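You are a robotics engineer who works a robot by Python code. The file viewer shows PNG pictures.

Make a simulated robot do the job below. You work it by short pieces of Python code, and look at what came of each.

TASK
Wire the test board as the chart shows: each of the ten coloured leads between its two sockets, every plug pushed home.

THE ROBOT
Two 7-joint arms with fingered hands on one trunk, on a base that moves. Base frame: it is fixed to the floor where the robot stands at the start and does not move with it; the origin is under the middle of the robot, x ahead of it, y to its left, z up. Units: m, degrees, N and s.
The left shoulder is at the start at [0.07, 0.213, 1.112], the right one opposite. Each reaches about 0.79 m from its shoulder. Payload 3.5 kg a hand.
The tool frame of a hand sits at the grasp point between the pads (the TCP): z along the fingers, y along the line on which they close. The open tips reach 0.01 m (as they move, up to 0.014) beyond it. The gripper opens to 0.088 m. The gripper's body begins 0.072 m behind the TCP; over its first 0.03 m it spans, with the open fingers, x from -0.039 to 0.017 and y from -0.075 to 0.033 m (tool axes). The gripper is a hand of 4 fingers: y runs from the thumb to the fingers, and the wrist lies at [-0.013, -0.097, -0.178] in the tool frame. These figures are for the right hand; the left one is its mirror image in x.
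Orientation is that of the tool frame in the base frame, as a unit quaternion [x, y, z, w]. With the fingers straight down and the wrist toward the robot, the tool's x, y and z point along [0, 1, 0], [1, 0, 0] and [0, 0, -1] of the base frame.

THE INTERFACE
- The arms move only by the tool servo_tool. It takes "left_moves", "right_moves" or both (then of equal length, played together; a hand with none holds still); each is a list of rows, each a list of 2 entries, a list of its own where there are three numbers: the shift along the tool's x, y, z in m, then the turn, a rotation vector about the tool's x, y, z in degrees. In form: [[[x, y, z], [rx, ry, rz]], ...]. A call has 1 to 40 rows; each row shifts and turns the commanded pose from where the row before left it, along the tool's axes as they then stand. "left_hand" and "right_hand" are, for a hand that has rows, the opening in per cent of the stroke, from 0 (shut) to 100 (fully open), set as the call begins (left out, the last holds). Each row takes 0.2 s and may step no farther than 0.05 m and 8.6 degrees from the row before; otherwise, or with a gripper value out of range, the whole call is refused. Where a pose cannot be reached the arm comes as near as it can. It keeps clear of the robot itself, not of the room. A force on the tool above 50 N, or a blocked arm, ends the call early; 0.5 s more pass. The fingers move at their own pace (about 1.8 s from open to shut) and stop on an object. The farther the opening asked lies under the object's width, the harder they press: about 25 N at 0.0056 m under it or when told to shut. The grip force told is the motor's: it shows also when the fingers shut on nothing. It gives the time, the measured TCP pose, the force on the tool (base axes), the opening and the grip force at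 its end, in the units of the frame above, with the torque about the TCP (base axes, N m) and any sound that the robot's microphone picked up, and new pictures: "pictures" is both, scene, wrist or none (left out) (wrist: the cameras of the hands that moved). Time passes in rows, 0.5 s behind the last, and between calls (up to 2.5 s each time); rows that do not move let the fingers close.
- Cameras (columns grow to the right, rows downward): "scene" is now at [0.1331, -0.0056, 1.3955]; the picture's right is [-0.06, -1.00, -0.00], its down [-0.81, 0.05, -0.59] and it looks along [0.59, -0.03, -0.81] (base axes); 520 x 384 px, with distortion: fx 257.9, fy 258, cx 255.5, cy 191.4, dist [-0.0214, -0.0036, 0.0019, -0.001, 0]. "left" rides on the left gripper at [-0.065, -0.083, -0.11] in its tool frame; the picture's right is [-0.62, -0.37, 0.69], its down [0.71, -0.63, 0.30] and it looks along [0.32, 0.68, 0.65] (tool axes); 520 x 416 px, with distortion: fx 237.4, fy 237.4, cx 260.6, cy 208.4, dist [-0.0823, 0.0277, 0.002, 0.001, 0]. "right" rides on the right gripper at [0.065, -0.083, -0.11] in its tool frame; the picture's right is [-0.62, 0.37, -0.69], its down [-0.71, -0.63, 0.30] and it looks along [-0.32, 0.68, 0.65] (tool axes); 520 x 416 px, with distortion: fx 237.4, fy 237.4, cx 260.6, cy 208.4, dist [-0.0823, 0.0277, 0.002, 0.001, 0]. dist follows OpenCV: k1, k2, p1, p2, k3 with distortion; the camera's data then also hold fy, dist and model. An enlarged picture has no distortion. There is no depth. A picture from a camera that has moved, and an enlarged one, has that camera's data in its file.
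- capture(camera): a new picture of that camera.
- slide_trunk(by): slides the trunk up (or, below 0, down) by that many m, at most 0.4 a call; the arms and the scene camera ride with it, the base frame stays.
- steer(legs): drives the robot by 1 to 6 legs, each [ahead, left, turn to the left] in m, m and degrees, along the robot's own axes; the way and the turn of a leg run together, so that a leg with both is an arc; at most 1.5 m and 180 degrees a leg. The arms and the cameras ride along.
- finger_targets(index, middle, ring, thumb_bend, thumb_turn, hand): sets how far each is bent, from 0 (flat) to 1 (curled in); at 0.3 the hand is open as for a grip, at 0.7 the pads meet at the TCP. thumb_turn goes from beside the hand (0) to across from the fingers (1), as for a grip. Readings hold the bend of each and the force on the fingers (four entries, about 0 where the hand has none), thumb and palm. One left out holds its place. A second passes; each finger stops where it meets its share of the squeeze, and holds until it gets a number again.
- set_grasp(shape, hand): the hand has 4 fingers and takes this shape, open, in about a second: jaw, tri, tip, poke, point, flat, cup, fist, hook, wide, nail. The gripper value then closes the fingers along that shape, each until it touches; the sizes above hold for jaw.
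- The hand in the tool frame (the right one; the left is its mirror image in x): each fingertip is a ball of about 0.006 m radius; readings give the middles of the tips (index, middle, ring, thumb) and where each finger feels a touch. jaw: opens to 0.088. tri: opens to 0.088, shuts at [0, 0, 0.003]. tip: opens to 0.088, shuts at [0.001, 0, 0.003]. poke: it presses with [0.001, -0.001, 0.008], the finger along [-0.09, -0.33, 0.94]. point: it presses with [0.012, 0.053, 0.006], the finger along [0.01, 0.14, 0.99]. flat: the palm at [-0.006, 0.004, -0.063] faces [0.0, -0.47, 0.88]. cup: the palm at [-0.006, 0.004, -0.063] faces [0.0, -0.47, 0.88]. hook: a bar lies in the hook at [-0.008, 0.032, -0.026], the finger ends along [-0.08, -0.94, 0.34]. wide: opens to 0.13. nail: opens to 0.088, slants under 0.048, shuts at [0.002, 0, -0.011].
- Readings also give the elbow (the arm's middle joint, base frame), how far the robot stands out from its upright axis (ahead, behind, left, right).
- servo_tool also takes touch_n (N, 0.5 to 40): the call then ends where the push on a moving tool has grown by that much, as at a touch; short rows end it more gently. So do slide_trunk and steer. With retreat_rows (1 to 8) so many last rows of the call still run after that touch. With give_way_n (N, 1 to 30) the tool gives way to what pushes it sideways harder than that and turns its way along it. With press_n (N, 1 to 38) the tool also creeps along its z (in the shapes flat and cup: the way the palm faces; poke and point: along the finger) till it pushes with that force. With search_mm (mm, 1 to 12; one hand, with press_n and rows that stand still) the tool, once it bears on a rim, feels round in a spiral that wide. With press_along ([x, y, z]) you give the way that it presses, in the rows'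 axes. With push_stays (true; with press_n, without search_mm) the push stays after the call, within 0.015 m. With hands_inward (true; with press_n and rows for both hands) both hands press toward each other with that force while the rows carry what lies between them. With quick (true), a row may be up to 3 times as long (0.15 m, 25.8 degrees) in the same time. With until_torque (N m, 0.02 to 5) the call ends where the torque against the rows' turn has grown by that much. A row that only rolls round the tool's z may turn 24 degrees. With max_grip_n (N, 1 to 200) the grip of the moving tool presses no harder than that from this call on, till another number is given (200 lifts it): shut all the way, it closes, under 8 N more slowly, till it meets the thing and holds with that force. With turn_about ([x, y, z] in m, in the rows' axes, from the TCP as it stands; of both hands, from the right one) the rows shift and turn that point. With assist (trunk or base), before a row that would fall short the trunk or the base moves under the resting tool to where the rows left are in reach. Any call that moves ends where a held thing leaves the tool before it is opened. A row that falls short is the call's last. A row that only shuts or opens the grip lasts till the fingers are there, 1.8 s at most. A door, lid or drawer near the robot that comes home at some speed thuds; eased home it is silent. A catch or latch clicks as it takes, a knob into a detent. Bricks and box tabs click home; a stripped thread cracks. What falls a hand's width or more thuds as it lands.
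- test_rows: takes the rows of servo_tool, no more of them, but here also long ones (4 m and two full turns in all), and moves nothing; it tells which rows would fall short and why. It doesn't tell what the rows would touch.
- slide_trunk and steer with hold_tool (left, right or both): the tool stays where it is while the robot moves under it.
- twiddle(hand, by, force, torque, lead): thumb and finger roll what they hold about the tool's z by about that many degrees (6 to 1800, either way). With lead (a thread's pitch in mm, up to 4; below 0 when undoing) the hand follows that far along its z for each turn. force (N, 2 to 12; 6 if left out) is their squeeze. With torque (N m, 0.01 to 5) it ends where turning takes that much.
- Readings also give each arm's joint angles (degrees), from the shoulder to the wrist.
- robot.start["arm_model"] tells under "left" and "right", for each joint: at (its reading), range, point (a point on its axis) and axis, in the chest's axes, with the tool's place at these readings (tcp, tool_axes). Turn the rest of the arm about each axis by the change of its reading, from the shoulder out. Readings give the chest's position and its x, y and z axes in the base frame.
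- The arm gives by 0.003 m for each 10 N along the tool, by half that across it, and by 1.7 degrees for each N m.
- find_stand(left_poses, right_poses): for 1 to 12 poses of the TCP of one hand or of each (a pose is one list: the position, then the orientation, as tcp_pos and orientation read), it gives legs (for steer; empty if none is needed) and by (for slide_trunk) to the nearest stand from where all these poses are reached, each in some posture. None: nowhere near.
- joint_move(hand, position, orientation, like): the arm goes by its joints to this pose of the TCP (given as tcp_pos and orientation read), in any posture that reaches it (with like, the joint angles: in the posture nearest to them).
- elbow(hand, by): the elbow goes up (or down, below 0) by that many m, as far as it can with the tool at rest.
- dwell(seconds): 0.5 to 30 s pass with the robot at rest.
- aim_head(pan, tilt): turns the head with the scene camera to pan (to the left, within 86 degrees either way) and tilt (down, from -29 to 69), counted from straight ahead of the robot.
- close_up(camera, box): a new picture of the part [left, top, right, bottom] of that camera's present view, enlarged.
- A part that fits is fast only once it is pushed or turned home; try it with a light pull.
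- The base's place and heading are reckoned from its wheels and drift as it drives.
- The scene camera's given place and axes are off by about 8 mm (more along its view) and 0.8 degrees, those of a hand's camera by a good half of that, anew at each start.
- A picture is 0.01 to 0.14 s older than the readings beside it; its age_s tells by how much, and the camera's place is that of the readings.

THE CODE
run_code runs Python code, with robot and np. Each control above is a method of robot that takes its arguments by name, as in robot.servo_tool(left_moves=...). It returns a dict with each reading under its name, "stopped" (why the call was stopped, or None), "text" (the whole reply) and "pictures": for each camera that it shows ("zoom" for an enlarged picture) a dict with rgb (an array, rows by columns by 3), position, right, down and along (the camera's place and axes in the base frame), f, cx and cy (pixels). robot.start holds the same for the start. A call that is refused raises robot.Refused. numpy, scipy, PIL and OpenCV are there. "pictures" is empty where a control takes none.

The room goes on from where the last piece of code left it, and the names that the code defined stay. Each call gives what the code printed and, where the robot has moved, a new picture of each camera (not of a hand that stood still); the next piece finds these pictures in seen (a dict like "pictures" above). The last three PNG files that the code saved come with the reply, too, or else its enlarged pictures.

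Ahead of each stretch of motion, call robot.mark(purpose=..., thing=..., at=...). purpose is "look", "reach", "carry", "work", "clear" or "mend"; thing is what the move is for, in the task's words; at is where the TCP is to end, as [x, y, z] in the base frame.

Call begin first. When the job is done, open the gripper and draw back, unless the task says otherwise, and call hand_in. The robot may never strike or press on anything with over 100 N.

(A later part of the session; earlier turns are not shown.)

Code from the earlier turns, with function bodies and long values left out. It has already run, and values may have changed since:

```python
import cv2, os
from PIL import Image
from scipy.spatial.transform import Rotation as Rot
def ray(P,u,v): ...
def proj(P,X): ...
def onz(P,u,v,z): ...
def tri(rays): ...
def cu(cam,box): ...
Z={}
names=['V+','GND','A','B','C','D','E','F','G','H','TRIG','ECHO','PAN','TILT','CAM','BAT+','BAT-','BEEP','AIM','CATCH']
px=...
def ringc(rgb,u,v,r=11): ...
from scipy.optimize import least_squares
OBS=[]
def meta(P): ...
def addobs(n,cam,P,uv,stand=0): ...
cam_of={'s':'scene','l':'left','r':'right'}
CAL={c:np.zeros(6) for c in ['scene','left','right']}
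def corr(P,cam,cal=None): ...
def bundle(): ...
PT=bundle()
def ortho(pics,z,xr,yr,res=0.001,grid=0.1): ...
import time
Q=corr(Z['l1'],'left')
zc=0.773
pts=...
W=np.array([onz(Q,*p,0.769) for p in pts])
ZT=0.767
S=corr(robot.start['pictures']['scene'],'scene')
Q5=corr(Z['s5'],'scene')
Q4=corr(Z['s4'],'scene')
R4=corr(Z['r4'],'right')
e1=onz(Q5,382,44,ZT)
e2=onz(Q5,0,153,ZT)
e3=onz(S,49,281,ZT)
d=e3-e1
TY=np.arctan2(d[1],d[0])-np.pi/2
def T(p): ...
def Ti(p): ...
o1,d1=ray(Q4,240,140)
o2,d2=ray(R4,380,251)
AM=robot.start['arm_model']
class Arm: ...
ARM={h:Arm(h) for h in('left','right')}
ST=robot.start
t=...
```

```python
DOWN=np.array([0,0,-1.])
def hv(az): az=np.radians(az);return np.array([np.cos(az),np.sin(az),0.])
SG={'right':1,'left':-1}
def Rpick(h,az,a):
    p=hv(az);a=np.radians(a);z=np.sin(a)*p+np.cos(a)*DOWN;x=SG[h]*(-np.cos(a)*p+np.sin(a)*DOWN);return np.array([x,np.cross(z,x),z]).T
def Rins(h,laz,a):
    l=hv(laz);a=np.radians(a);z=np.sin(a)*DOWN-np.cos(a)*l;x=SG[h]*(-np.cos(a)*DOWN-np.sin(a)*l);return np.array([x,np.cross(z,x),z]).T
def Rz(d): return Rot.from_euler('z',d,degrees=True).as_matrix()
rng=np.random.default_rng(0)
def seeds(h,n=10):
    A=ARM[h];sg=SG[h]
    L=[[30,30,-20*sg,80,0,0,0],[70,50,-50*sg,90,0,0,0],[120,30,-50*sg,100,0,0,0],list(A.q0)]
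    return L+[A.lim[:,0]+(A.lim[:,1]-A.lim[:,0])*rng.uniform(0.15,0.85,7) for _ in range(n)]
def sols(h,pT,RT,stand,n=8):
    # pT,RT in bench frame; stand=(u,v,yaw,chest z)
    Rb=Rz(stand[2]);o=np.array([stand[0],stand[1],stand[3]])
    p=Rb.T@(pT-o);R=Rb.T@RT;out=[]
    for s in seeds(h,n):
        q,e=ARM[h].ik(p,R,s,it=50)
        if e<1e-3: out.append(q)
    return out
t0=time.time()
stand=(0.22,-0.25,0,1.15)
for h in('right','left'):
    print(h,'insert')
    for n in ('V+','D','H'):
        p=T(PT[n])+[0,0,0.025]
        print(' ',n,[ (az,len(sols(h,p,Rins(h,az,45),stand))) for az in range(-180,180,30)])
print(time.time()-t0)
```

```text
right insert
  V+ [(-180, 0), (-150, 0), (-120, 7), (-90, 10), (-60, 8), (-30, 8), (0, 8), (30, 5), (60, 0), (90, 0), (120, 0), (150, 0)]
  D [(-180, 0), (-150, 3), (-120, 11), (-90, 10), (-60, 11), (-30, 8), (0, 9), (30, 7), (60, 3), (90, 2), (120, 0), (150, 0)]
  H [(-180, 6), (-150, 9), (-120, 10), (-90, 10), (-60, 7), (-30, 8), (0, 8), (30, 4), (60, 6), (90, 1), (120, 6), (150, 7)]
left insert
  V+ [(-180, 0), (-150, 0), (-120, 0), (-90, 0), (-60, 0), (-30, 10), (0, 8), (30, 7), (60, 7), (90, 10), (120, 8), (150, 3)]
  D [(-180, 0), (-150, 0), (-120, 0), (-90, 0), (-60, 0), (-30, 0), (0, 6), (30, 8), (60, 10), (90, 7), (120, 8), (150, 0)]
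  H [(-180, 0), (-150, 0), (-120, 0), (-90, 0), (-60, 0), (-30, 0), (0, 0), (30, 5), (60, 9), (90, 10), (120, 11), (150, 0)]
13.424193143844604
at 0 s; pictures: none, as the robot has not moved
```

```python
def mp(x,y): return T(np.array([1.2-y*0.001,0.85-x*0.001,0.773]))
raw={'black':[((803,497),(808,526)),((832,491),(837,520))],'pink':[((647,680),(656,708)),((675,671),(685,699))],'purple':[((596,466),(590,442)),((625,460),(619,436))],
'green':[((457,516),(455,490)),((487,514),(485,489))],'brown':[((452,737),(450,766)),((482,740),(480,769))],'blue':[((281,299),(307,292)),((290,328),(316,321))],
'red':[((1256,376),(1260,404)),((1285,370),(1290,399))],'yellow':[((1253,497),(1236,521)),((1277,513),(1261,537))],'orange':[((1332,102),(1320,78)),((1357,87),(1345,63))],'white':[((1273,90),(1266,63)),((1244,97),(1237,70))]}
PL={}
for c in raw:
    PL[c]=[]
    for a,b in raw[c]:
        A,B=mp(*a),mp(*b);az=np.degrees(np.arctan2(*(B-A)[1::-1]));PL[c].append((A,az));print(c,A,round(az))
def feas(h,p,R,stand,n=4): return len(sols(h,p,R,stand,n))
for stand in [(0.2,-0.25,0,1.25),(0.2,0.05,0,1.25)]:
    print(stand)
    for c in PL:
        A,az=PL[c][0]
        print(' ',c,{h:[feas(h,A,Rpick(h,az,a),stand) for a in (45,0,-45)] for h in('left','right')}, 'flip',{h:[feas(h,A,Rpick(h,az+180,a),stand) for a in (0,-45)] for h in('left','right')})
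```

```text
black [ 0.6895 -0.1448  0.773 ] 174
black [ 0.6875 -0.1743  0.773 ] 174
pink [0.5555 0.0549 0.773 ] -178
pink [0.5566 0.0255 0.773 ] -176
purple [0.7753 0.0461 0.773 ] -2
purple [0.7733 0.0166 0.773 ] -2
green [0.7648 0.1935 0.773 ] -11
green [0.7586 0.164  0.773 ] -11
brown [0.5534 0.258  0.773 ] 160
brown [0.5424 0.2299 0.773 ] 160
blue [1.0213 0.3042 0.773 ] -91
blue [0.9909 0.3034 0.773 ] -91
red [ 0.6836 -0.6136  0.773 ] 172
red [ 0.6815 -0.6432  0.773 ] 174
yellow [ 0.5679 -0.578   0.773 ] 129
yellow [ 0.546  -0.5968  0.773 ] 131
orange [ 0.9268 -0.7609  0.773 ] 11
orange [ 0.9345 -0.789   0.773 ] 11
white [ 0.9543 -0.7073  0.773 ] -1
white [ 0.9554 -0.6775  0.773 ] -1
(0.2, -0.25, 0, 1.25)
  black {'left': [0, 2, 6], 'right': [0, 0, 0]} flip {'left': [7, 0], 'right': [4, 0]}
  pink {'left': [6, 7, 8], 'right': [0, 0, 0]} flip {'left': [5, 6], 'right': [0, 0]}
  purple {'left': [6, 0, 0], 'right': [0, 0, 0]} flip {'left': [8, 6], 'right': [0, 0]}
  green {'left': [0, 0, 0], 'right': [0, 0, 0]} flip {'left': [7, 8], 'right': [0, 0]}
  brown {'left': [8, 7, 8], 'right': [0, 0, 0]} flip {'left': [8, 0], 'right': [0, 0]}
  blue {'left': [0, 0, 0], 'right': [0, 0, 0]} flip {'left': [0, 0], 'right': [0, 0]}
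  red {'left': [0, 0, 0], 'right': [0, 7, 7]} flip {'left': [0, 0], 'right': [8, 0]}
  yellow {'left': [0, 0, 0], 'right': [8, 7, 7]} flip {'left': [0, 0], 'right': [7, 5]}
  orange {'left': [0, 0, 0], 'right': [0, 0, 0]} flip {'left': [0, 0], 'right': [0, 0]}
  white {'left': [0, 0, 0], 'right': [0, 0, 0]} flip {'left': [0, 0], 'right': [0, 0]}
(0.2, 0.05, 0, 1.25)
  black {'left': [0, 0, 0], 'right': [0, 7, 7]} flip {'left': [0, 0], 'right': [6, 0]}
  pink {'left': [0, 0, 0], 'right': [0, 0, 0]} flip {'left': [8, 5], 'right': [7, 8]}
  purple {'left': [7, 0, 0], 'right': [7, 0, 0]} flip {'left': [0, 0], 'right': [0, 0]}
  green {'left': [8, 0, 0], 'right': [7, 0, 0]} flip {'left': [1, 8], 'right': [0, 0]}
  brown {'left': [0, 5, 5], 'right': [0, 0, 0]} flip {'left': [5, 6], 'right': [7, 0]}
  blue {'left': [0, 0, 0], 'right': [0, 0, 0]} flip {'left': [0, 0], 'right': [0, 0]}
  red {'left': [0, 0, 0], 'right': [0, 0, 7]} flip {'left': [0, 0], 'right': [0, 0]}
  yellow {'left': [0, 0, 0], 'right': [0, 6, 8]} flip {'left': [0, 0], 'right': [0, 0]}
  orange {'left': [0, 0, 0], 'right': [0, 0, 0]} flip {'left': [0, 0], 'right': [0, 0]}
  white {'left': [0, 0, 0], 'right': [0, 0, 0]} flip {'left': [0, 0], 'right': [0, 0]}
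at 0 s; pictures: none, as the robot has not moved
```

```python
def big(P,name,k=2):
    Image.fromarray(P['rgb']).resize((P['rgb'].shape[1]*k,P['rgb'].shape[0]*k),Image.BICUBIC).save(name)
Z['s6']=cu('scene',[155,165,190,200]);big(Z['s6'],'a.png')
Z['l6']=cu('left',[270,265,340,325]);big(Z['l6'],'b.png')
Z['l7']=cu('left',[215,295,325,416]);big(Z['l7'],'c.png')
```

```text
at 0 s; pictures: a.png, b.png, c.png
```

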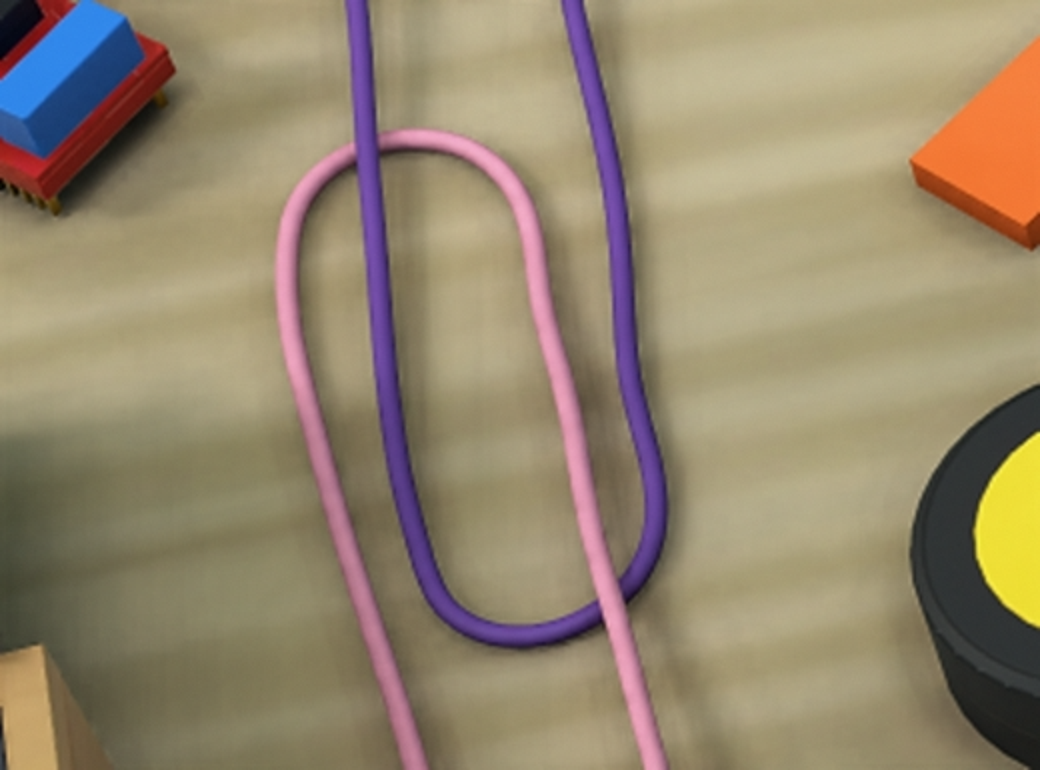

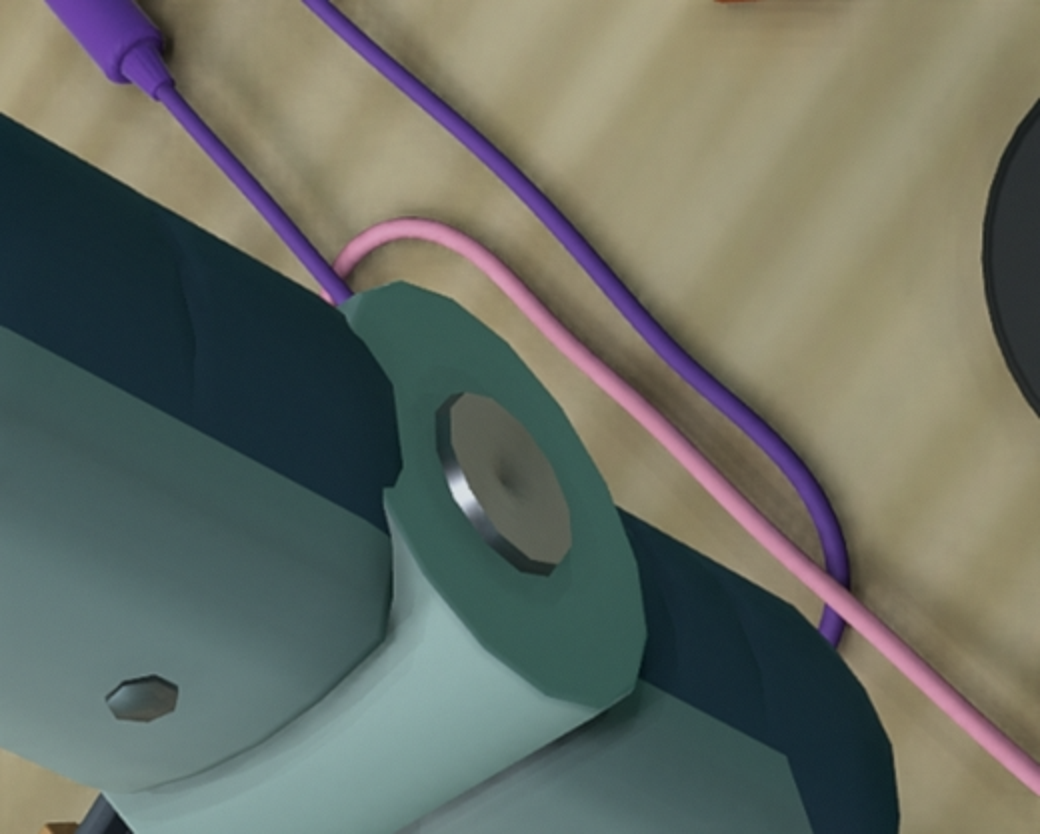

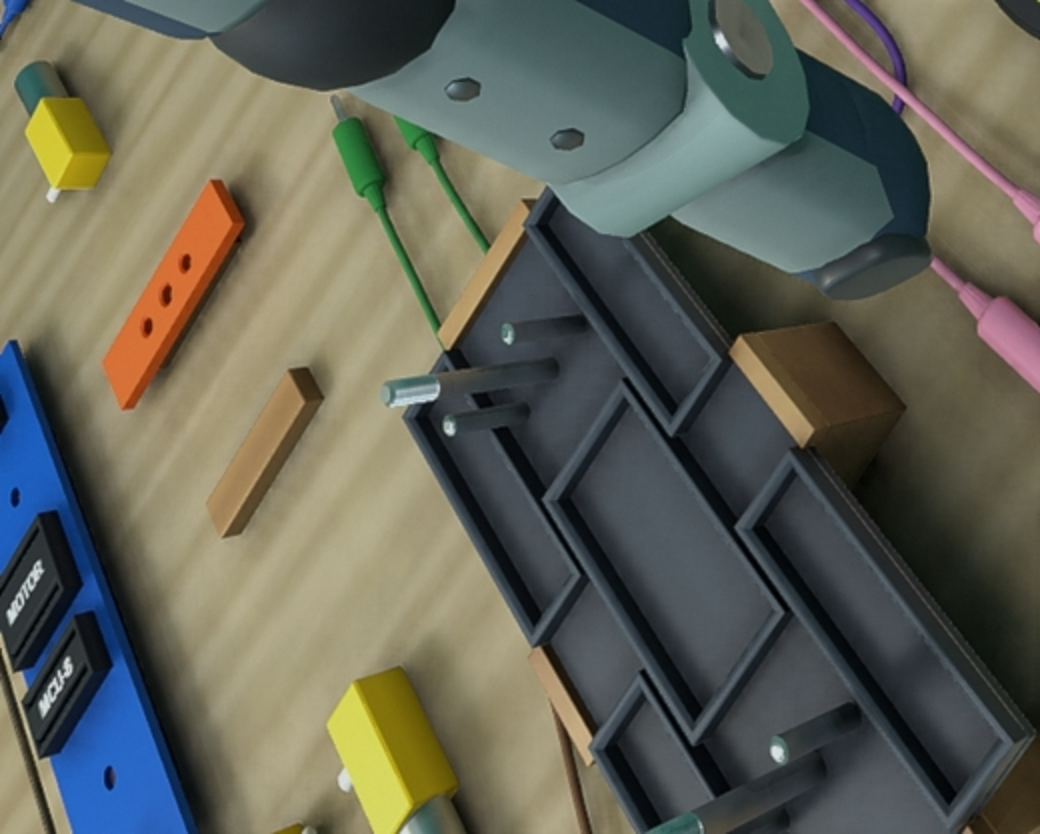

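```python
def marg(h,q):
    L=ARM[h].lim;return min((q-L[:,0]).min(),(L[:,1]-q).min())
def best(h,p,R,stand,n=3):
    s=sols(h,p,R,stand,n)
    return (max(marg(h,q) for q in s) if s else -1)
tasks=[]
for n in ('V+','H','TRIG','CAM','BAT+','CATCH'):
    tasks.append(('R'+n,'right',T(PT[n])+[0,0,0.025],Rins('right',-81.5,75)))
    tasks.append(('L'+n,'left',T(PT[n])+[0,0,0.025],Rins('left',98.5,75)))
for c in ('black','pink','brown'): tasks.append((c,'left',PL[c][0][0],Rpick('left',PL[c][0][1]+180,0)))
for c in ('purple','green'): tasks.append((c,'left',PL[c][0][0],Rpick('left',PL[c][0][1]+180,0)))
for c in ('red','yellow'): tasks.append((c,'right',PL[c][0][0],Rpick('right',PL[c][0][1]+180,0)))
print([t[0] for t in tasks])
for stand in [(0.12,-0.28,0,1.15),(0.12,-0.28,0,1.22),(0.18,-0.28,0,1.15),(0.18,-0.28,0,1.22),(0.18,-0.28,8,1.22),(0.24,-0.28,0,1.22),(0.18,-0.34,8,1.22)]:
    print(stand,[int(best(h,p,R,stand)) for _,h,p,R in tasks])
```

```text
['RV+', 'LV+', 'RH', 'LH', 'RTRIG', 'LTRIG', 'RCAM', 'LCAM', 'RBAT+', 'LBAT+', 'RCATCH', 'LCATCH', 'black', 'pink', 'brown', 'purple', 'green', 'red', 'yellow']
(0.12, -0.28, 0, 1.15) [28, 35, 41, 3, 26, 38, 57, 3, 31, 27, 29, 5, 36, 59, -1, -1, -1, 17, 40]
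(0.12, -0.28, 0, 1.22) [26, 41, 50, -1, 27, 36, 51, -1, 3, 35, 38, 3, 11, 58, -1, -1, -1, -1, 39]
(0.18, -0.28, 0, 1.15) [32, 23, 28, 5, 32, 36, 30, 5, 19, 16, 17, 10, 42, 48, 28, 20, 37, 49, 29]
(0.18, -0.28, 0, 1.22) [20, 32, 37, 3, 40, 40, 50, 4, 29, 22, 27, 11, 38, 52, -1, 14, 30, 39, 38]
(0.18, -0.28, 8, 1.22) [34, 37, 33, -1, 36, 39, 43, -1, 3, 23, 22, 4, 30, 55, -1, -1, -1, 22, 33]
(0.24, -0.28, 0, 1.22) [30, 22, 26, 3, 40, 33, 36, 13, 19, 12, 17, 3, 42, 41, 30, 21, 43, 25, 31]
(0.18, -0.34, 8, 1.22) [18, 33, 30, 11, 42, 48, 41, 3, 30, 25, 20, 6, 33, 54, -1, -1, -1, 25, 31]
at 0 s; pictures: none, as the robot has not moved
```

```python
LAST=dict(robot.start)
LOG=[]
def upd(r):
    global LAST
    LAST={**LAST,**{k:v for k,v in r.items() if k!='pictures'}};LOG.append({k:v for k,v in r.items() if k!='pictures'})
    if r.get('stopped'): print('STOPPED:',r['stopped'])
    return r
def leg_to(xy,head):
    x,y,hd=LAST['robot x, y, heading'];d=Rz(hd)[:2,:2].T@(np.array(xy)-[x,y]);th=np.radians(head-hd)
    if abs(th)>1e-4:
        V=np.array([[np.sin(th),-(1-np.cos(th))],[1-np.cos(th),np.sin(th)]])/th;d=np.linalg.solve(V,d)
    return [float(d[0]),float(d[1]),float(head-hd)]
TYD=np.degrees(TY)
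lg=leg_to(Ti([0.18,-0.28]),TYD);print(lg)
robot.mark(purpose='reach',thing='black lead',at=[float(v) for v in Ti([0.72,-0.21,1.13])])
r=upd(robot.slide_trunk(by=0.05))
r=upd(robot.steer(legs=[lg]));print(r['text'])
```

```text
[0.21639714088743614, -0.25644760540960165, 15.583956739649897]
time_s: 3.9
left_tcp_pos: [0.7425, -0.0054, 1.1328]
left_orientation: [0.602, 0.799, -0.001, -0.002]
left_contact_force: [0.0, 0.1, 0.1]
left_torque: [-0.01, 0.0, -0.03]
left_grip_width: 0.0874
left_finger_force: 0.1
left_shape: jaw
left_bend: [0.3, 0.3, 0.3, 0.3, 0.97]
left_finger forces: [0.0, 0.0, 0.0, 0.0, 0.0, 0.0]
left_fingertips: [[-0.0045, 0.0488, 0.0011], [0.0088, 0.05, 0.0029], [0.0224, 0.0501, 0.0001], [0.0003, -0.0497, 0.0005]]
left_joint angles: [160.2, -1.8, 27.5, 100.8, 23.9, -23.4, 7.3]
left_elbow: [0.3805, 0.0153, 1.428]
right_tcp_pos: [0.7576, -0.4593, 1.0657]
right_orientation: [0.602, 0.799, 0.0, -0.002]
right_contact_force: [-0.4, -0.7, -0.3]
right_torque: [0.01, 0.04, -0.01]
right_grip_width: 0.0873
right_finger_force: 0.1
right_shape: jaw
right_bend: [0.3, 0.3, 0.3, 0.3, 0.97]
right_finger forces: [0.0, 0.0, 0.0, 0.1, 0.0, 0.1]
right_fingertips: [[0.005, 0.0489, 0.0018], [-0.0091, 0.0501, 0.0035], [-0.0229, 0.0496, -0.0003], [0.0, -0.0503, 0.0007]]
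right_joint angles: [158.5, -3.9, -51.4, 125.4, -44.1, -7.7, -23.5]
right_elbow: [0.4927, -0.3767, 1.4285]
trunk travel left (down, up): [-0.725, 0.115]
robot x, y, heading: [0.2468, -0.2228, 16.0]
stands out: [0.602, 0.265, 0.27, 0.429]
chest position: [0.2493, -0.2229, 1.1622]
chest axes: [[0.961, 0.2765, -0.0035], [-0.2765, 0.961, 0.0017], [0.0038, -0.0007, 1.0]]
head pan, tilt: [-3.3, 53.7]
at 4 s; pictures: scene, right, left
```

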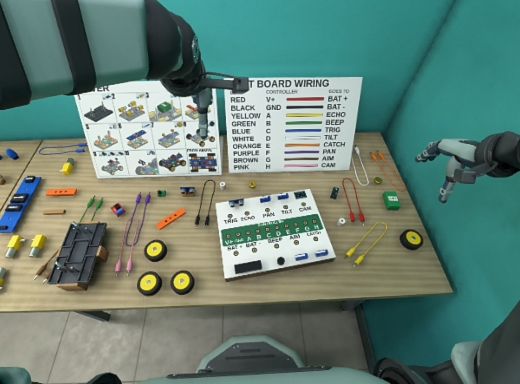

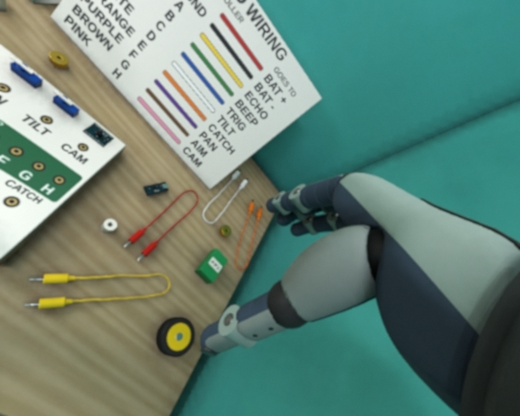

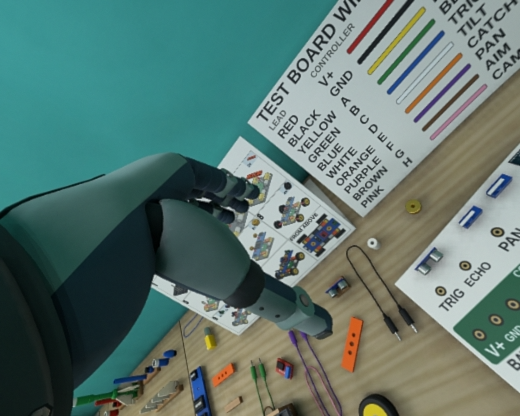

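```python
from scipy.signal import fftconvolve
STAND={0:np.zeros(3)};CUR=1;STAND[1]=np.zeros(3)
SC={0:np.zeros(2),1:np.array([0.2468,-0.2228])}
def w2b(X,s=None,ST_=None):
    s=CUR if s is None else s;o=(STAND if ST_ is None else ST_)[s];c=np.append(SC[s],0)
    return (np.array(X)-c)@Rz(np.degrees(o[2])).T+c+[o[0],o[1],0]
def b2w(X,s=None):
    s=CUR if s is None else s;o=STAND[s];c=np.append(SC[s],0)
    return (np.array(X)-c-[o[0],o[1],0])@Rz(np.degrees(o[2]))+c
def patch(Q,X,half,res):
    g=np.arange(-half,half+res/2,res);A,B=np.meshgrid(g,g,indexing='ij')
    W=np.stack([X[0]+A.ravel(),X[1]+B.ravel(),np.full(A.size,X[2])],1)
    uv=proj(Q,W).astype(np.float32).reshape(A.shape+(2,))
    return cv2.remap(np.ascontiguousarray(Q['rgb']),uv[...,0],uv[...,1],cv2.INTER_LINEAR).astype(float),g
def findsock(P,cam,X,search=0.008):
    Q=corr(P,cam);res=0.0002;im,g=patch(Q,X,search+0.006,res)
    gold=(im[...,0]+im[...,1])/2-im[...,2]*1.0-np.abs(im[...,0]-im[...,1])*0.5
    gt=np.arange(-0.006,0.006+res/2,res);rr=np.hypot(*np.meshgrid(gt,gt))
    tpl=np.exp(-((rr-0.0034)/0.0009)**2);m=(rr<0.0058);tpl=((tpl-tpl[m].mean())*m).astype(np.float32)
    sc=cv2.matchTemplate(gold.astype(np.float32),tpl,cv2.TM_CCOEFF_NORMED,mask=m.astype(np.float32))
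    sc=np.nan_to_num(sc,nan=0,posinf=0,neginf=0)
    i,j=np.unravel_index(sc.argmax(),sc.shape)
    def sub(a,b,c): return 0.5*(a-c)/(a-2*b+c) if a-2*b+c<0 else 0
    di=sub(*sc[i-1:i+2,j]) if 0<i<sc.shape[0]-1 else 0;dj=sub(*sc[i,j-1:j+2]) if 0<j<sc.shape[1]-1 else 0
    Xn=np.array(X)+[-search+(i+di)*res,-search+(j+dj)*res,0]
    return proj(Q,Xn),sc.max(),Xn
def full(cam): return robot.capture(camera=cam)['pictures'][cam]
def zoom_at(cam,X,size=None,F=None,pad=25):
    F=full(cam) if F is None else F;Q=corr(F,cam);uv=np.atleast_2d(proj(Q,X));c=(uv.min(0)+uv.max(0))/2
    h,w=F['rgb'].shape[:2]
    if size is None: size=max(np.ptp(uv[:,0])+2*pad,(np.ptp(uv[:,1])+2*pad)*w/h,w/6)
    bw,bh=size/2,size/2*h/w
    c=np.array([np.clip(c[0],bw,w-bw),np.clip(c[1],bh,h-bh)])
    return cu(cam,[c[0]-bw,c[1]-bh,c[0]+bw,c[1]+bh])
def inview(P,cam,X,m=8):
    Q=corr(P,cam)
    if (np.array(X)-Q['position'])@Q['along']<0.03: return False
    d=(np.array(X)-Q['position']);
    if d@Q['along']/np.linalg.norm(d)<0.45 and 'dist' in P: return False
    u,v=proj(Q,X);h,w=P['rgb'].shape[:2];return m<u<w-m and m<v<h-m
def survey(cam,which=None,search=0.008,thr=0.75,add=True,verbose=True):
    F=full(cam);todo=[n for n in (which or names) if inview(F,cam,w2b(PT[n]),6)];out={}
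    while todo:
        uv={n:proj(corr(F,cam),w2b(PT[n])) for n in todo};n0=min(todo,key=lambda n:uv[n][0])
        grp=[n for n in todo if abs(uv[n][0]-uv[n0][0])<75 and abs(uv[n][1]-uv[n0][1])<45]
        P=zoom_at(cam,[w2b(PT[n]) for n in grp],F=F,pad=14)
        for n in grp:
            todo.remove(n)
            if not inview(P,cam,w2b(PT[n]),12): continue
            p,s,Xn=findsock(P,cam,w2b(PT[n]),search)
            if verbose: print(cam,n,round(float(s),2),np.round((Xn-w2b(PT[n]))[:2]*1000,1),end=' | ')
            if s>thr:
                out[n]=Xn
                if add: addobs(n,cam,P,p,CUR)
    if verbose: print()
    return out
# redo stand 0 socket observations with the template finder
OBS[:]=[o for o in OBS if o[0] not in names]
for k in px:
    for n in names:
        p,s,Xn=findsock(Z[k],cam_of[k[0]],PT[n],0.003)
        if s>0.7: addobs(n,cam_of[k[0]],Z[k],p,0)
        else: print('weak',k,n,s)
for cam in ('scene','left','right'): survey(cam,search=0.012)
```

```text
weak r0 E 0.6950505
weak r0 F 0.66582245
weak r0 G 0.66558266
weak r0 H 0.66559756
weak r0 PAN 0.6851842
weak r0 TILT 0.6506655
weak r0 CAM 0.6067559
scene V+ 0.86 [3.5 2.9] | scene GND 0.84 [3.5 3. ] | scene A 0.85 [3.5 3.1] | scene B 0.85 [3.6 3.2] | scene C 0.84 [3.7 3.3] | scene D 0.82 [3.8 3.3] | scene E 0.83 [3.8 3.5] | scene F 0.82 [3.9 3.5] | scene TRIG 0.84 [3.2 3.3] | scene ECHO 0.83 [3.4 3.5] | scene PAN 0.83 [3.4 3.7] | scene TILT 0.82 [3.5 3.9] | scene BAT+ 0.86 [3.7 2.7] | scene BAT- 0.86 [3.8 2.9] | scene BEEP 0.86 [3.8 3.1] | scene AIM 0.85 [4.  3.3] | scene G 0.85 [3.8 3.8] | scene H 0.85 [3.9 3.9] | scene CAM 0.84 [3.6 4.1] | scene CATCH 0.87 [4.2 3.6] | 
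left V+ 0.87 [2.9 4.4] | left GND 0.86 [2.8 4.6] | left TRIG 0.86 [2.4 5. ] | left ECHO 0.86 [2.6 5.1] | left PAN 0.85 [2.7 5.3] | 
right G 0.83 [1.5 3.9] | right H 0.83 [1.5 3.9] | right CATCH 0.84 [1.8 3.7] | right F 0.81 [1.7 3.8] | right TILT 0.81 [1.5 4.2] | right CAM 0.81 [1.5 4.3] |
at 4 s; pictures: 045_zoom.png, 047_zoom.png, 048_zoom.png
```

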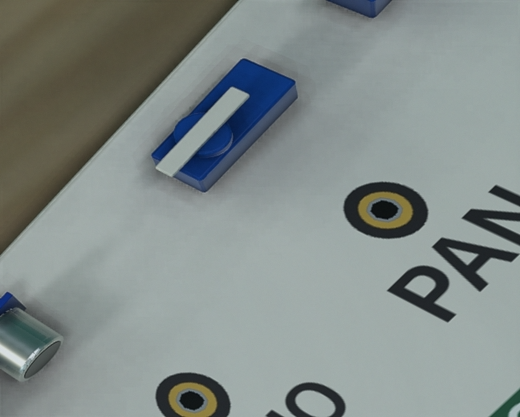

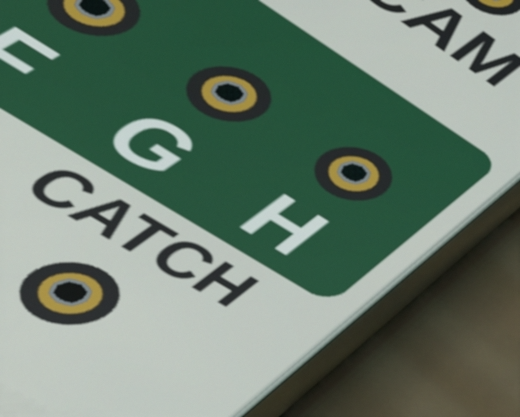

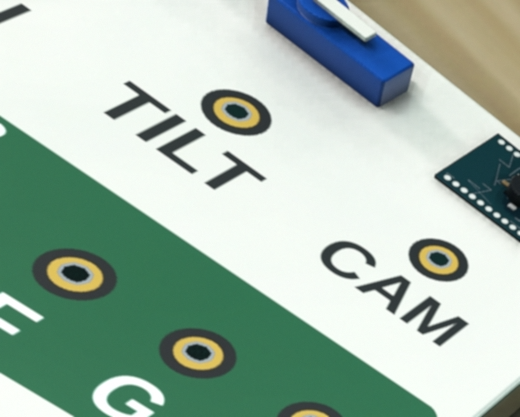

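```python
def bundle(verbose=True):
    from collections import Counter
    cnt=Counter(o[0] for o in OBS);pts=sorted(n for n in cnt if cnt[n]>1);idx={n:i for i,n in enumerate(pts)}
    OB=[o for o in OBS if o[0] in idx]
    X0=np.array([PT[n] if n in PT else b2w(tri([ray(corr(o[2],o[1]),o[3],o[4]) for o in OB if o[0]==n])[0]) for n in pts])
    cams=['scene','left','right'];sts=[s for s in STAND if s!=0]
    # group by camera pose
    keys=[(o[1],tuple(np.round(o[2]['position'],4)),tuple(np.round(o[2]['along'],3)),o[5]) for o in OB];uk=sorted(set(keys));gi=np.array([uk.index(k) for k in keys])
    pos=np.array([o[2]['position'] for o in OB]);Rm=np.array([np.array([o[2]['right'],o[2]['down'],o[2]['along']]).T for o in OB])
    U,_,Vt=np.linalg.svd(Rm);Rm=U@Vt
    xy=np.array([[(o[3]-o[2]['cx'])/o[2]['f'],(o[4]-o[2]['cy'])/o[2]['f']] for o in OB]);ff=np.array([o[2]['f'] for o in OB])
    sig=np.array([0.4 if o[0] in names else 1.2 for o in OB]);ci=np.array([cams.index(o[1]) for o in OB]);pi=np.array([idx[o[0]] for o in OB]);si=np.array([o[5] for o in OB])
    ns=len(sts);ng=len(uk);sock=[idx[n] for n in names]
    def unpack(x):
        cal=x[:18].reshape(3,6);stv={0:np.zeros(3),**{s:x[18+3*i:21+3*i] for i,s in enumerate(sts)}};g=x[18+3*ns:18+3*ns+6*ng].reshape(ng,6);X=x[18+3*ns+6*ng:].reshape(-1,3);return cal,stv,g,X
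    def f(x):
        cal,stv,g,X=unpack(x);W=X[pi].copy()
        for s in sts: W[si==s]=w2b(W[si==s],s,stv)
        c=cal[ci]+g[gi];L=np.einsum('nji,nj->ni',Rm,W-pos)-c[:,:3];L=Rot.from_rotvec(c[:,3:]).inv().apply(L)
        r=[((L[:,:2]/L[:,2:]-xy)*(ff/sig)[:,None]).ravel()]
        r+=[cal[0,:3]/0.005,cal[0,3:]/np.radians(0.5),cal[1:,:3].ravel()/0.003,cal[1:,3:].ravel()/np.radians(0.3)]
        r+=[g[:,:3].ravel()/0.0003,g[:,3:].ravel()/np.radians(0.04)]
        for s in sts: r.append(stv[s]/[0.02,0.02,0.02])
        zs=X[sock,2];r.append((zs-zs.mean())/0.0001)
        return np.concatenate(r)
    x0=np.concatenate([CAL[c] for c in cams]+[STAND[s] for s in sts]+[np.zeros(6*ng),X0.ravel()])
    s=least_squares(f,x0,x_scale=0.001,loss='soft_l1',f_scale=2.0)
    cal,stv,g,X=unpack(s.x)
    cov=np.linalg.inv(s.jac.T@s.jac);sd=np.sqrt(np.diag(cov))
    for i,c in enumerate(cams): CAL[c]=cal[i].copy()
    for k in sts: STAND[k]=stv[k].copy()
    for n,i in idx.items(): PT[n]=X[i].copy()
    if verbose:
        print('cost',round(s.cost,1),len(s.fun),'view dev',np.round(np.abs(g[:,:3]).max()*1000,2),np.round(np.degrees(np.abs(g[:,3:]).max()),3))
        for i,c in enumerate(cams): print(c,np.round(CAL[c][:3]*1000,1),np.round(np.degrees(CAL[c][3:]),2),'sd',np.round(sd[6*i:6*i+3]*1000,1),np.round(np.degrees(sd[6*i+3:6*i+6]),2))
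        print('stand',CUR,STAND[CUR]*[1000,1000,57.3],'V+',PT['V+'],'H',PT['H'],'pitch',np.linalg.norm(PT['H']-PT['V+'])/9,'sd',sd[-3*len(pts):].reshape(-1,3)[idx['D']]*1000)
bundle()
def scenemap(xr=(0.3,1.25),yr=(-0.75,0.85),z=0.773,name='map.png',rows=(125,190,255),cols=range(0,440,100),bw=110,bh=80):
    tiles=[]
    for x in cols:
        for y in rows: tiles.append(('scene',cu('scene',[x,y,min(520,x+bw),min(384,y+bh)])))
    return tiles
def orthoT(pics,z,ur,vr,res=0.001,grid=0.1):
    us=np.arange(ur[1],ur[0],-res);vs=np.arange(vr[1],vr[0],-res)
    U,V=np.meshgrid(us,vs,indexing='ij');W=w2b(np.stack([U.ravel(),V.ravel(),np.full(U.size,z)],1)@Rz(TYD).T)
    out=np.zeros(U.shape+(3,),np.uint8)
    for cam,P in pics:
        Q=corr(P,cam);uv=proj(Q,W).astype(np.float32).reshape(U.shape+(2,))
        h,w=P['rgb'].shape[:2];m=(uv[...,0]>=0)&(uv[...,0]<=w-1)&(uv[...,1]>=0)&(uv[...,1]<=h-1)&(((W-Q['position'])@Q['along']).reshape(U.shape)>0)
        im=cv2.remap(np.ascontiguousarray(P['rgb']),uv[...,0],uv[...,1],cv2.INTER_LINEAR);out[m]=im[m]
    if grid:
        for gu in np.arange(np.ceil(ur[0]/grid)*grid,ur[1],grid):
            r=int(round((ur[1]-gu)/res));cv2.putText(out,'%.2f'%gu,(2,r+4),0,0.4,(255,0,0),1)
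            for gv in np.arange(np.ceil(vr[0]/grid)*grid,vr[1],grid):
                c=int(round((vr[1]-gv)/res));cv2.drawMarker(out,(c,r),(255,0,0),cv2.MARKER_CROSS,7,1)
        for gv in np.arange(np.ceil(vr[0]/grid)*grid,vr[1],grid):
            c=int(round((vr[1]-gv)/res));cv2.putText(out,'%.2f'%gv,(c-14,12),0,0.4,(255,0,0),1)
    return out
tiles1=scenemap(rows=(115,180,245),cols=(0,90,180,270,360))
M1=orthoT(tiles1,0.773,(0.4,1.1),(-0.9,0.55));Image.fromarray(M1).save('map1.png')
```

```text
cost 18.3 309 view dev 0.22 0.033
scene [ 2.2 -4.3 -5.7] [-1.05  0.38 -0.87] sd [2.6 2.5 3.5] [0.11 0.17 0.2 ]
left [2.  2.6 0.7] [0.1  0.16 0.33] sd [2.4 2.3 2.2] [0.17 0.15 0.17]
right [ 0.8 -1.2  1. ] [ 0.51 -0.07  0.48] sd [2.2 2.5 2.2] [0.19 0.14 0.17]
stand 1 [2.6426 1.314  0.256 ] V+ [ 0.6577 -0.061   0.8032] H [ 0.7586 -0.2874  0.8032] pitch 0.02754323251404379 sd [3.4687 2.5936 4.0218]
at 4 s; pictures: map1.png
```

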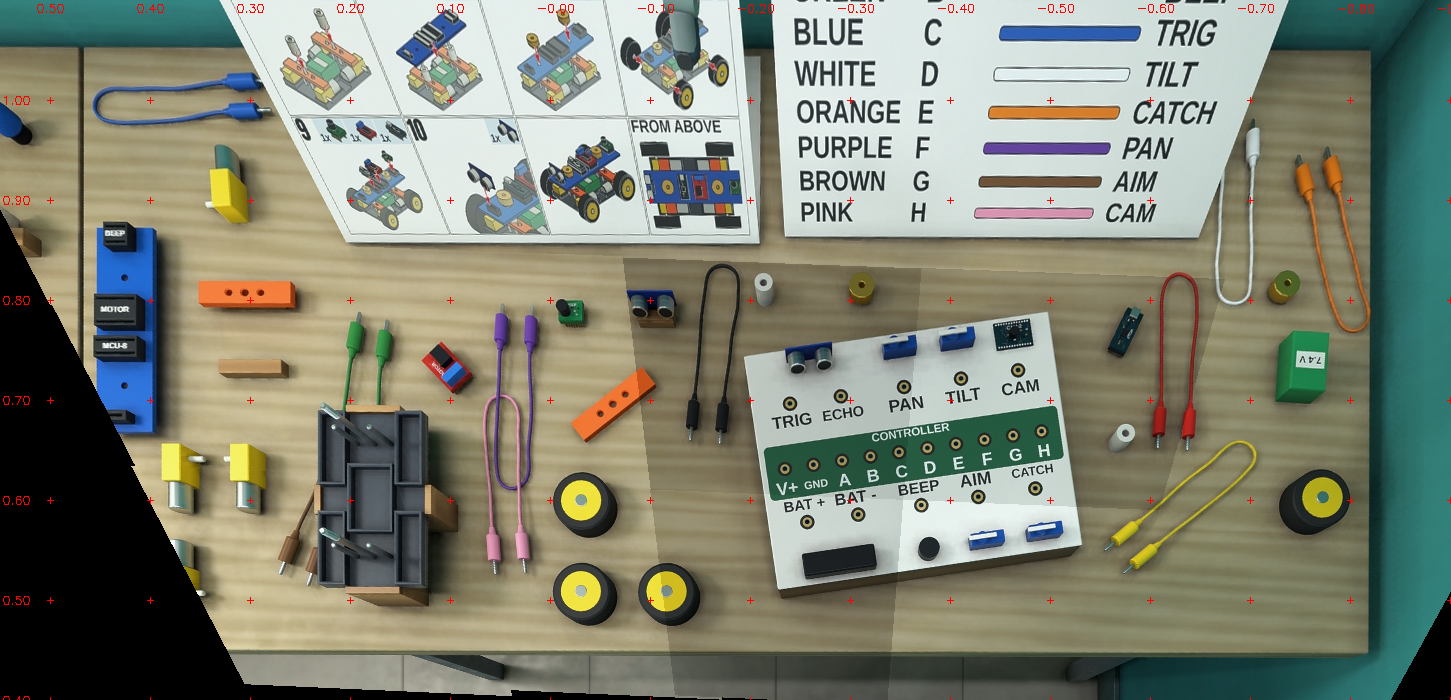

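```python
robot.mark(purpose='reach',thing='black lead',at=[float(v) for v in w2b(Ti([0.69,-0.145,0.78]))])
r=upd(robot.set_grasp(shape='tip',hand='left'))
r=upd(robot.set_grasp(shape='tri',hand='right'));print(r['text'])
def pose(h,r=None):
    r=LAST if r is None else r
    return np.array(r[h+'_tcp_pos']),Rot.from_quat(r[h+'_orientation']).as_matrix()
def pose_cam(h,P):
    # tool pose from the hand camera's reported pose (finer than the quaternion reading)
    return None
def tips(h,r=None):
    r=LAST if r is None else r;p,R=pose(h,r);return np.array(r[h+'_fingertips'])@R.T+p
def overlay(P,cam,pts,name,k=2,rad=None,col=(255,0,0)):
    im=np.array(Image.fromarray(P['rgb']).resize((P['rgb'].shape[1]*k,P['rgb'].shape[0]*k),Image.BICUBIC));Q=corr(P,cam)
    for X in pts:
        u,v=(proj(Q,X)+0.5)*k-0.5
        if abs(u)>5000 or abs(v)>5000: continue
        cv2.drawMarker(im,(int(round(u)),int(round(v))),col,cv2.MARKER_CROSS,9,1)
        if rad: cv2.circle(im,(int(round(u)),int(round(v))),int(rad*Q['f']*k/((X-Q['position'])@Q['along'])),col,1)
    if name: Image.fromarray(im).save(name)
    return im
overlay(full('left'),'left',tips('left'),'a.png',rad=0.006)
overlay(full('right'),'right',tips('right'),'b.png',rad=0.006)
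overlay(zoom_at('scene',tips('right'),size=130),'scene',tips('right'),'c.png',rad=0.006)
```

```text
time_s: 5.7
left_tcp_pos: [0.7418, -0.0065, 1.1321]
left_orientation: [0.601, 0.799, -0.001, -0.001]
left_contact_force: [0.0, -0.6, 1.3]
left_torque: [-0.02, 0.0, -0.03]
left_grip_width: 0.0882
left_finger_force: 0.0
left_shape: tip
left_bend: [0.31, 0.93, 0.95, 0.3, 0.97]
left_finger forces: [0.1, 0.0, 0.0, 0.0, 0.0, 0.0]
left_fingertips: [[-0.0003, 0.0484, 0.0024], [0.0067, -0.0027, -0.0388], [0.0211, -0.0062, -0.0462], [0.0003, -0.0497, 0.0005]]
left_joint angles: [160.2, -1.7, 27.4, 100.9, 23.9, -23.3, 7.3]
left_elbow: [0.3809, 0.0135, 1.4285]
right_tcp_pos: [0.7565, -0.4569, 1.0667]
right_orientation: [0.602, 0.799, 0.0, -0.001]
right_contact_force: [0.0, 0.4, 0.5]
right_torque: [0.02, 0.0, -0.04]
right_grip_width: 0.086
right_finger_force: 0.2
right_shape: tri
right_bend: [0.31, 0.3, 0.92, 0.3, 0.97]
right_finger forces: [0.0, 0.0, 0.0, 0.1, 0.1, 0.1]
right_fingertips: [[0.0068, 0.0491, 0.0017], [-0.0069, 0.0501, 0.0035], [-0.0218, -0.0055, -0.0422], [0.0, -0.0503, 0.0007]]
right_joint angles: [158.6, -4.0, -51.4, 125.4, -44.1, -7.6, -23.5]
right_elbow: [0.4921, -0.3752, 1.4301]
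trunk travel left (down, up): [-0.725, 0.115]
robot x, y, heading: [0.2469, -0.2228, 16.0]
stands out: [0.594, 0.265, 0.271, 0.428]
chest position: [0.2492, -0.2228, 1.1615]
chest axes: [[0.961, 0.2766, -0.0026], [-0.2766, 0.961, 0.0008], [0.0027, -0.0001, 1.0]]
head pan, tilt: [-3.3, 53.7]
at 6 s; pictures: scene, a.png, b.png, c.png
```

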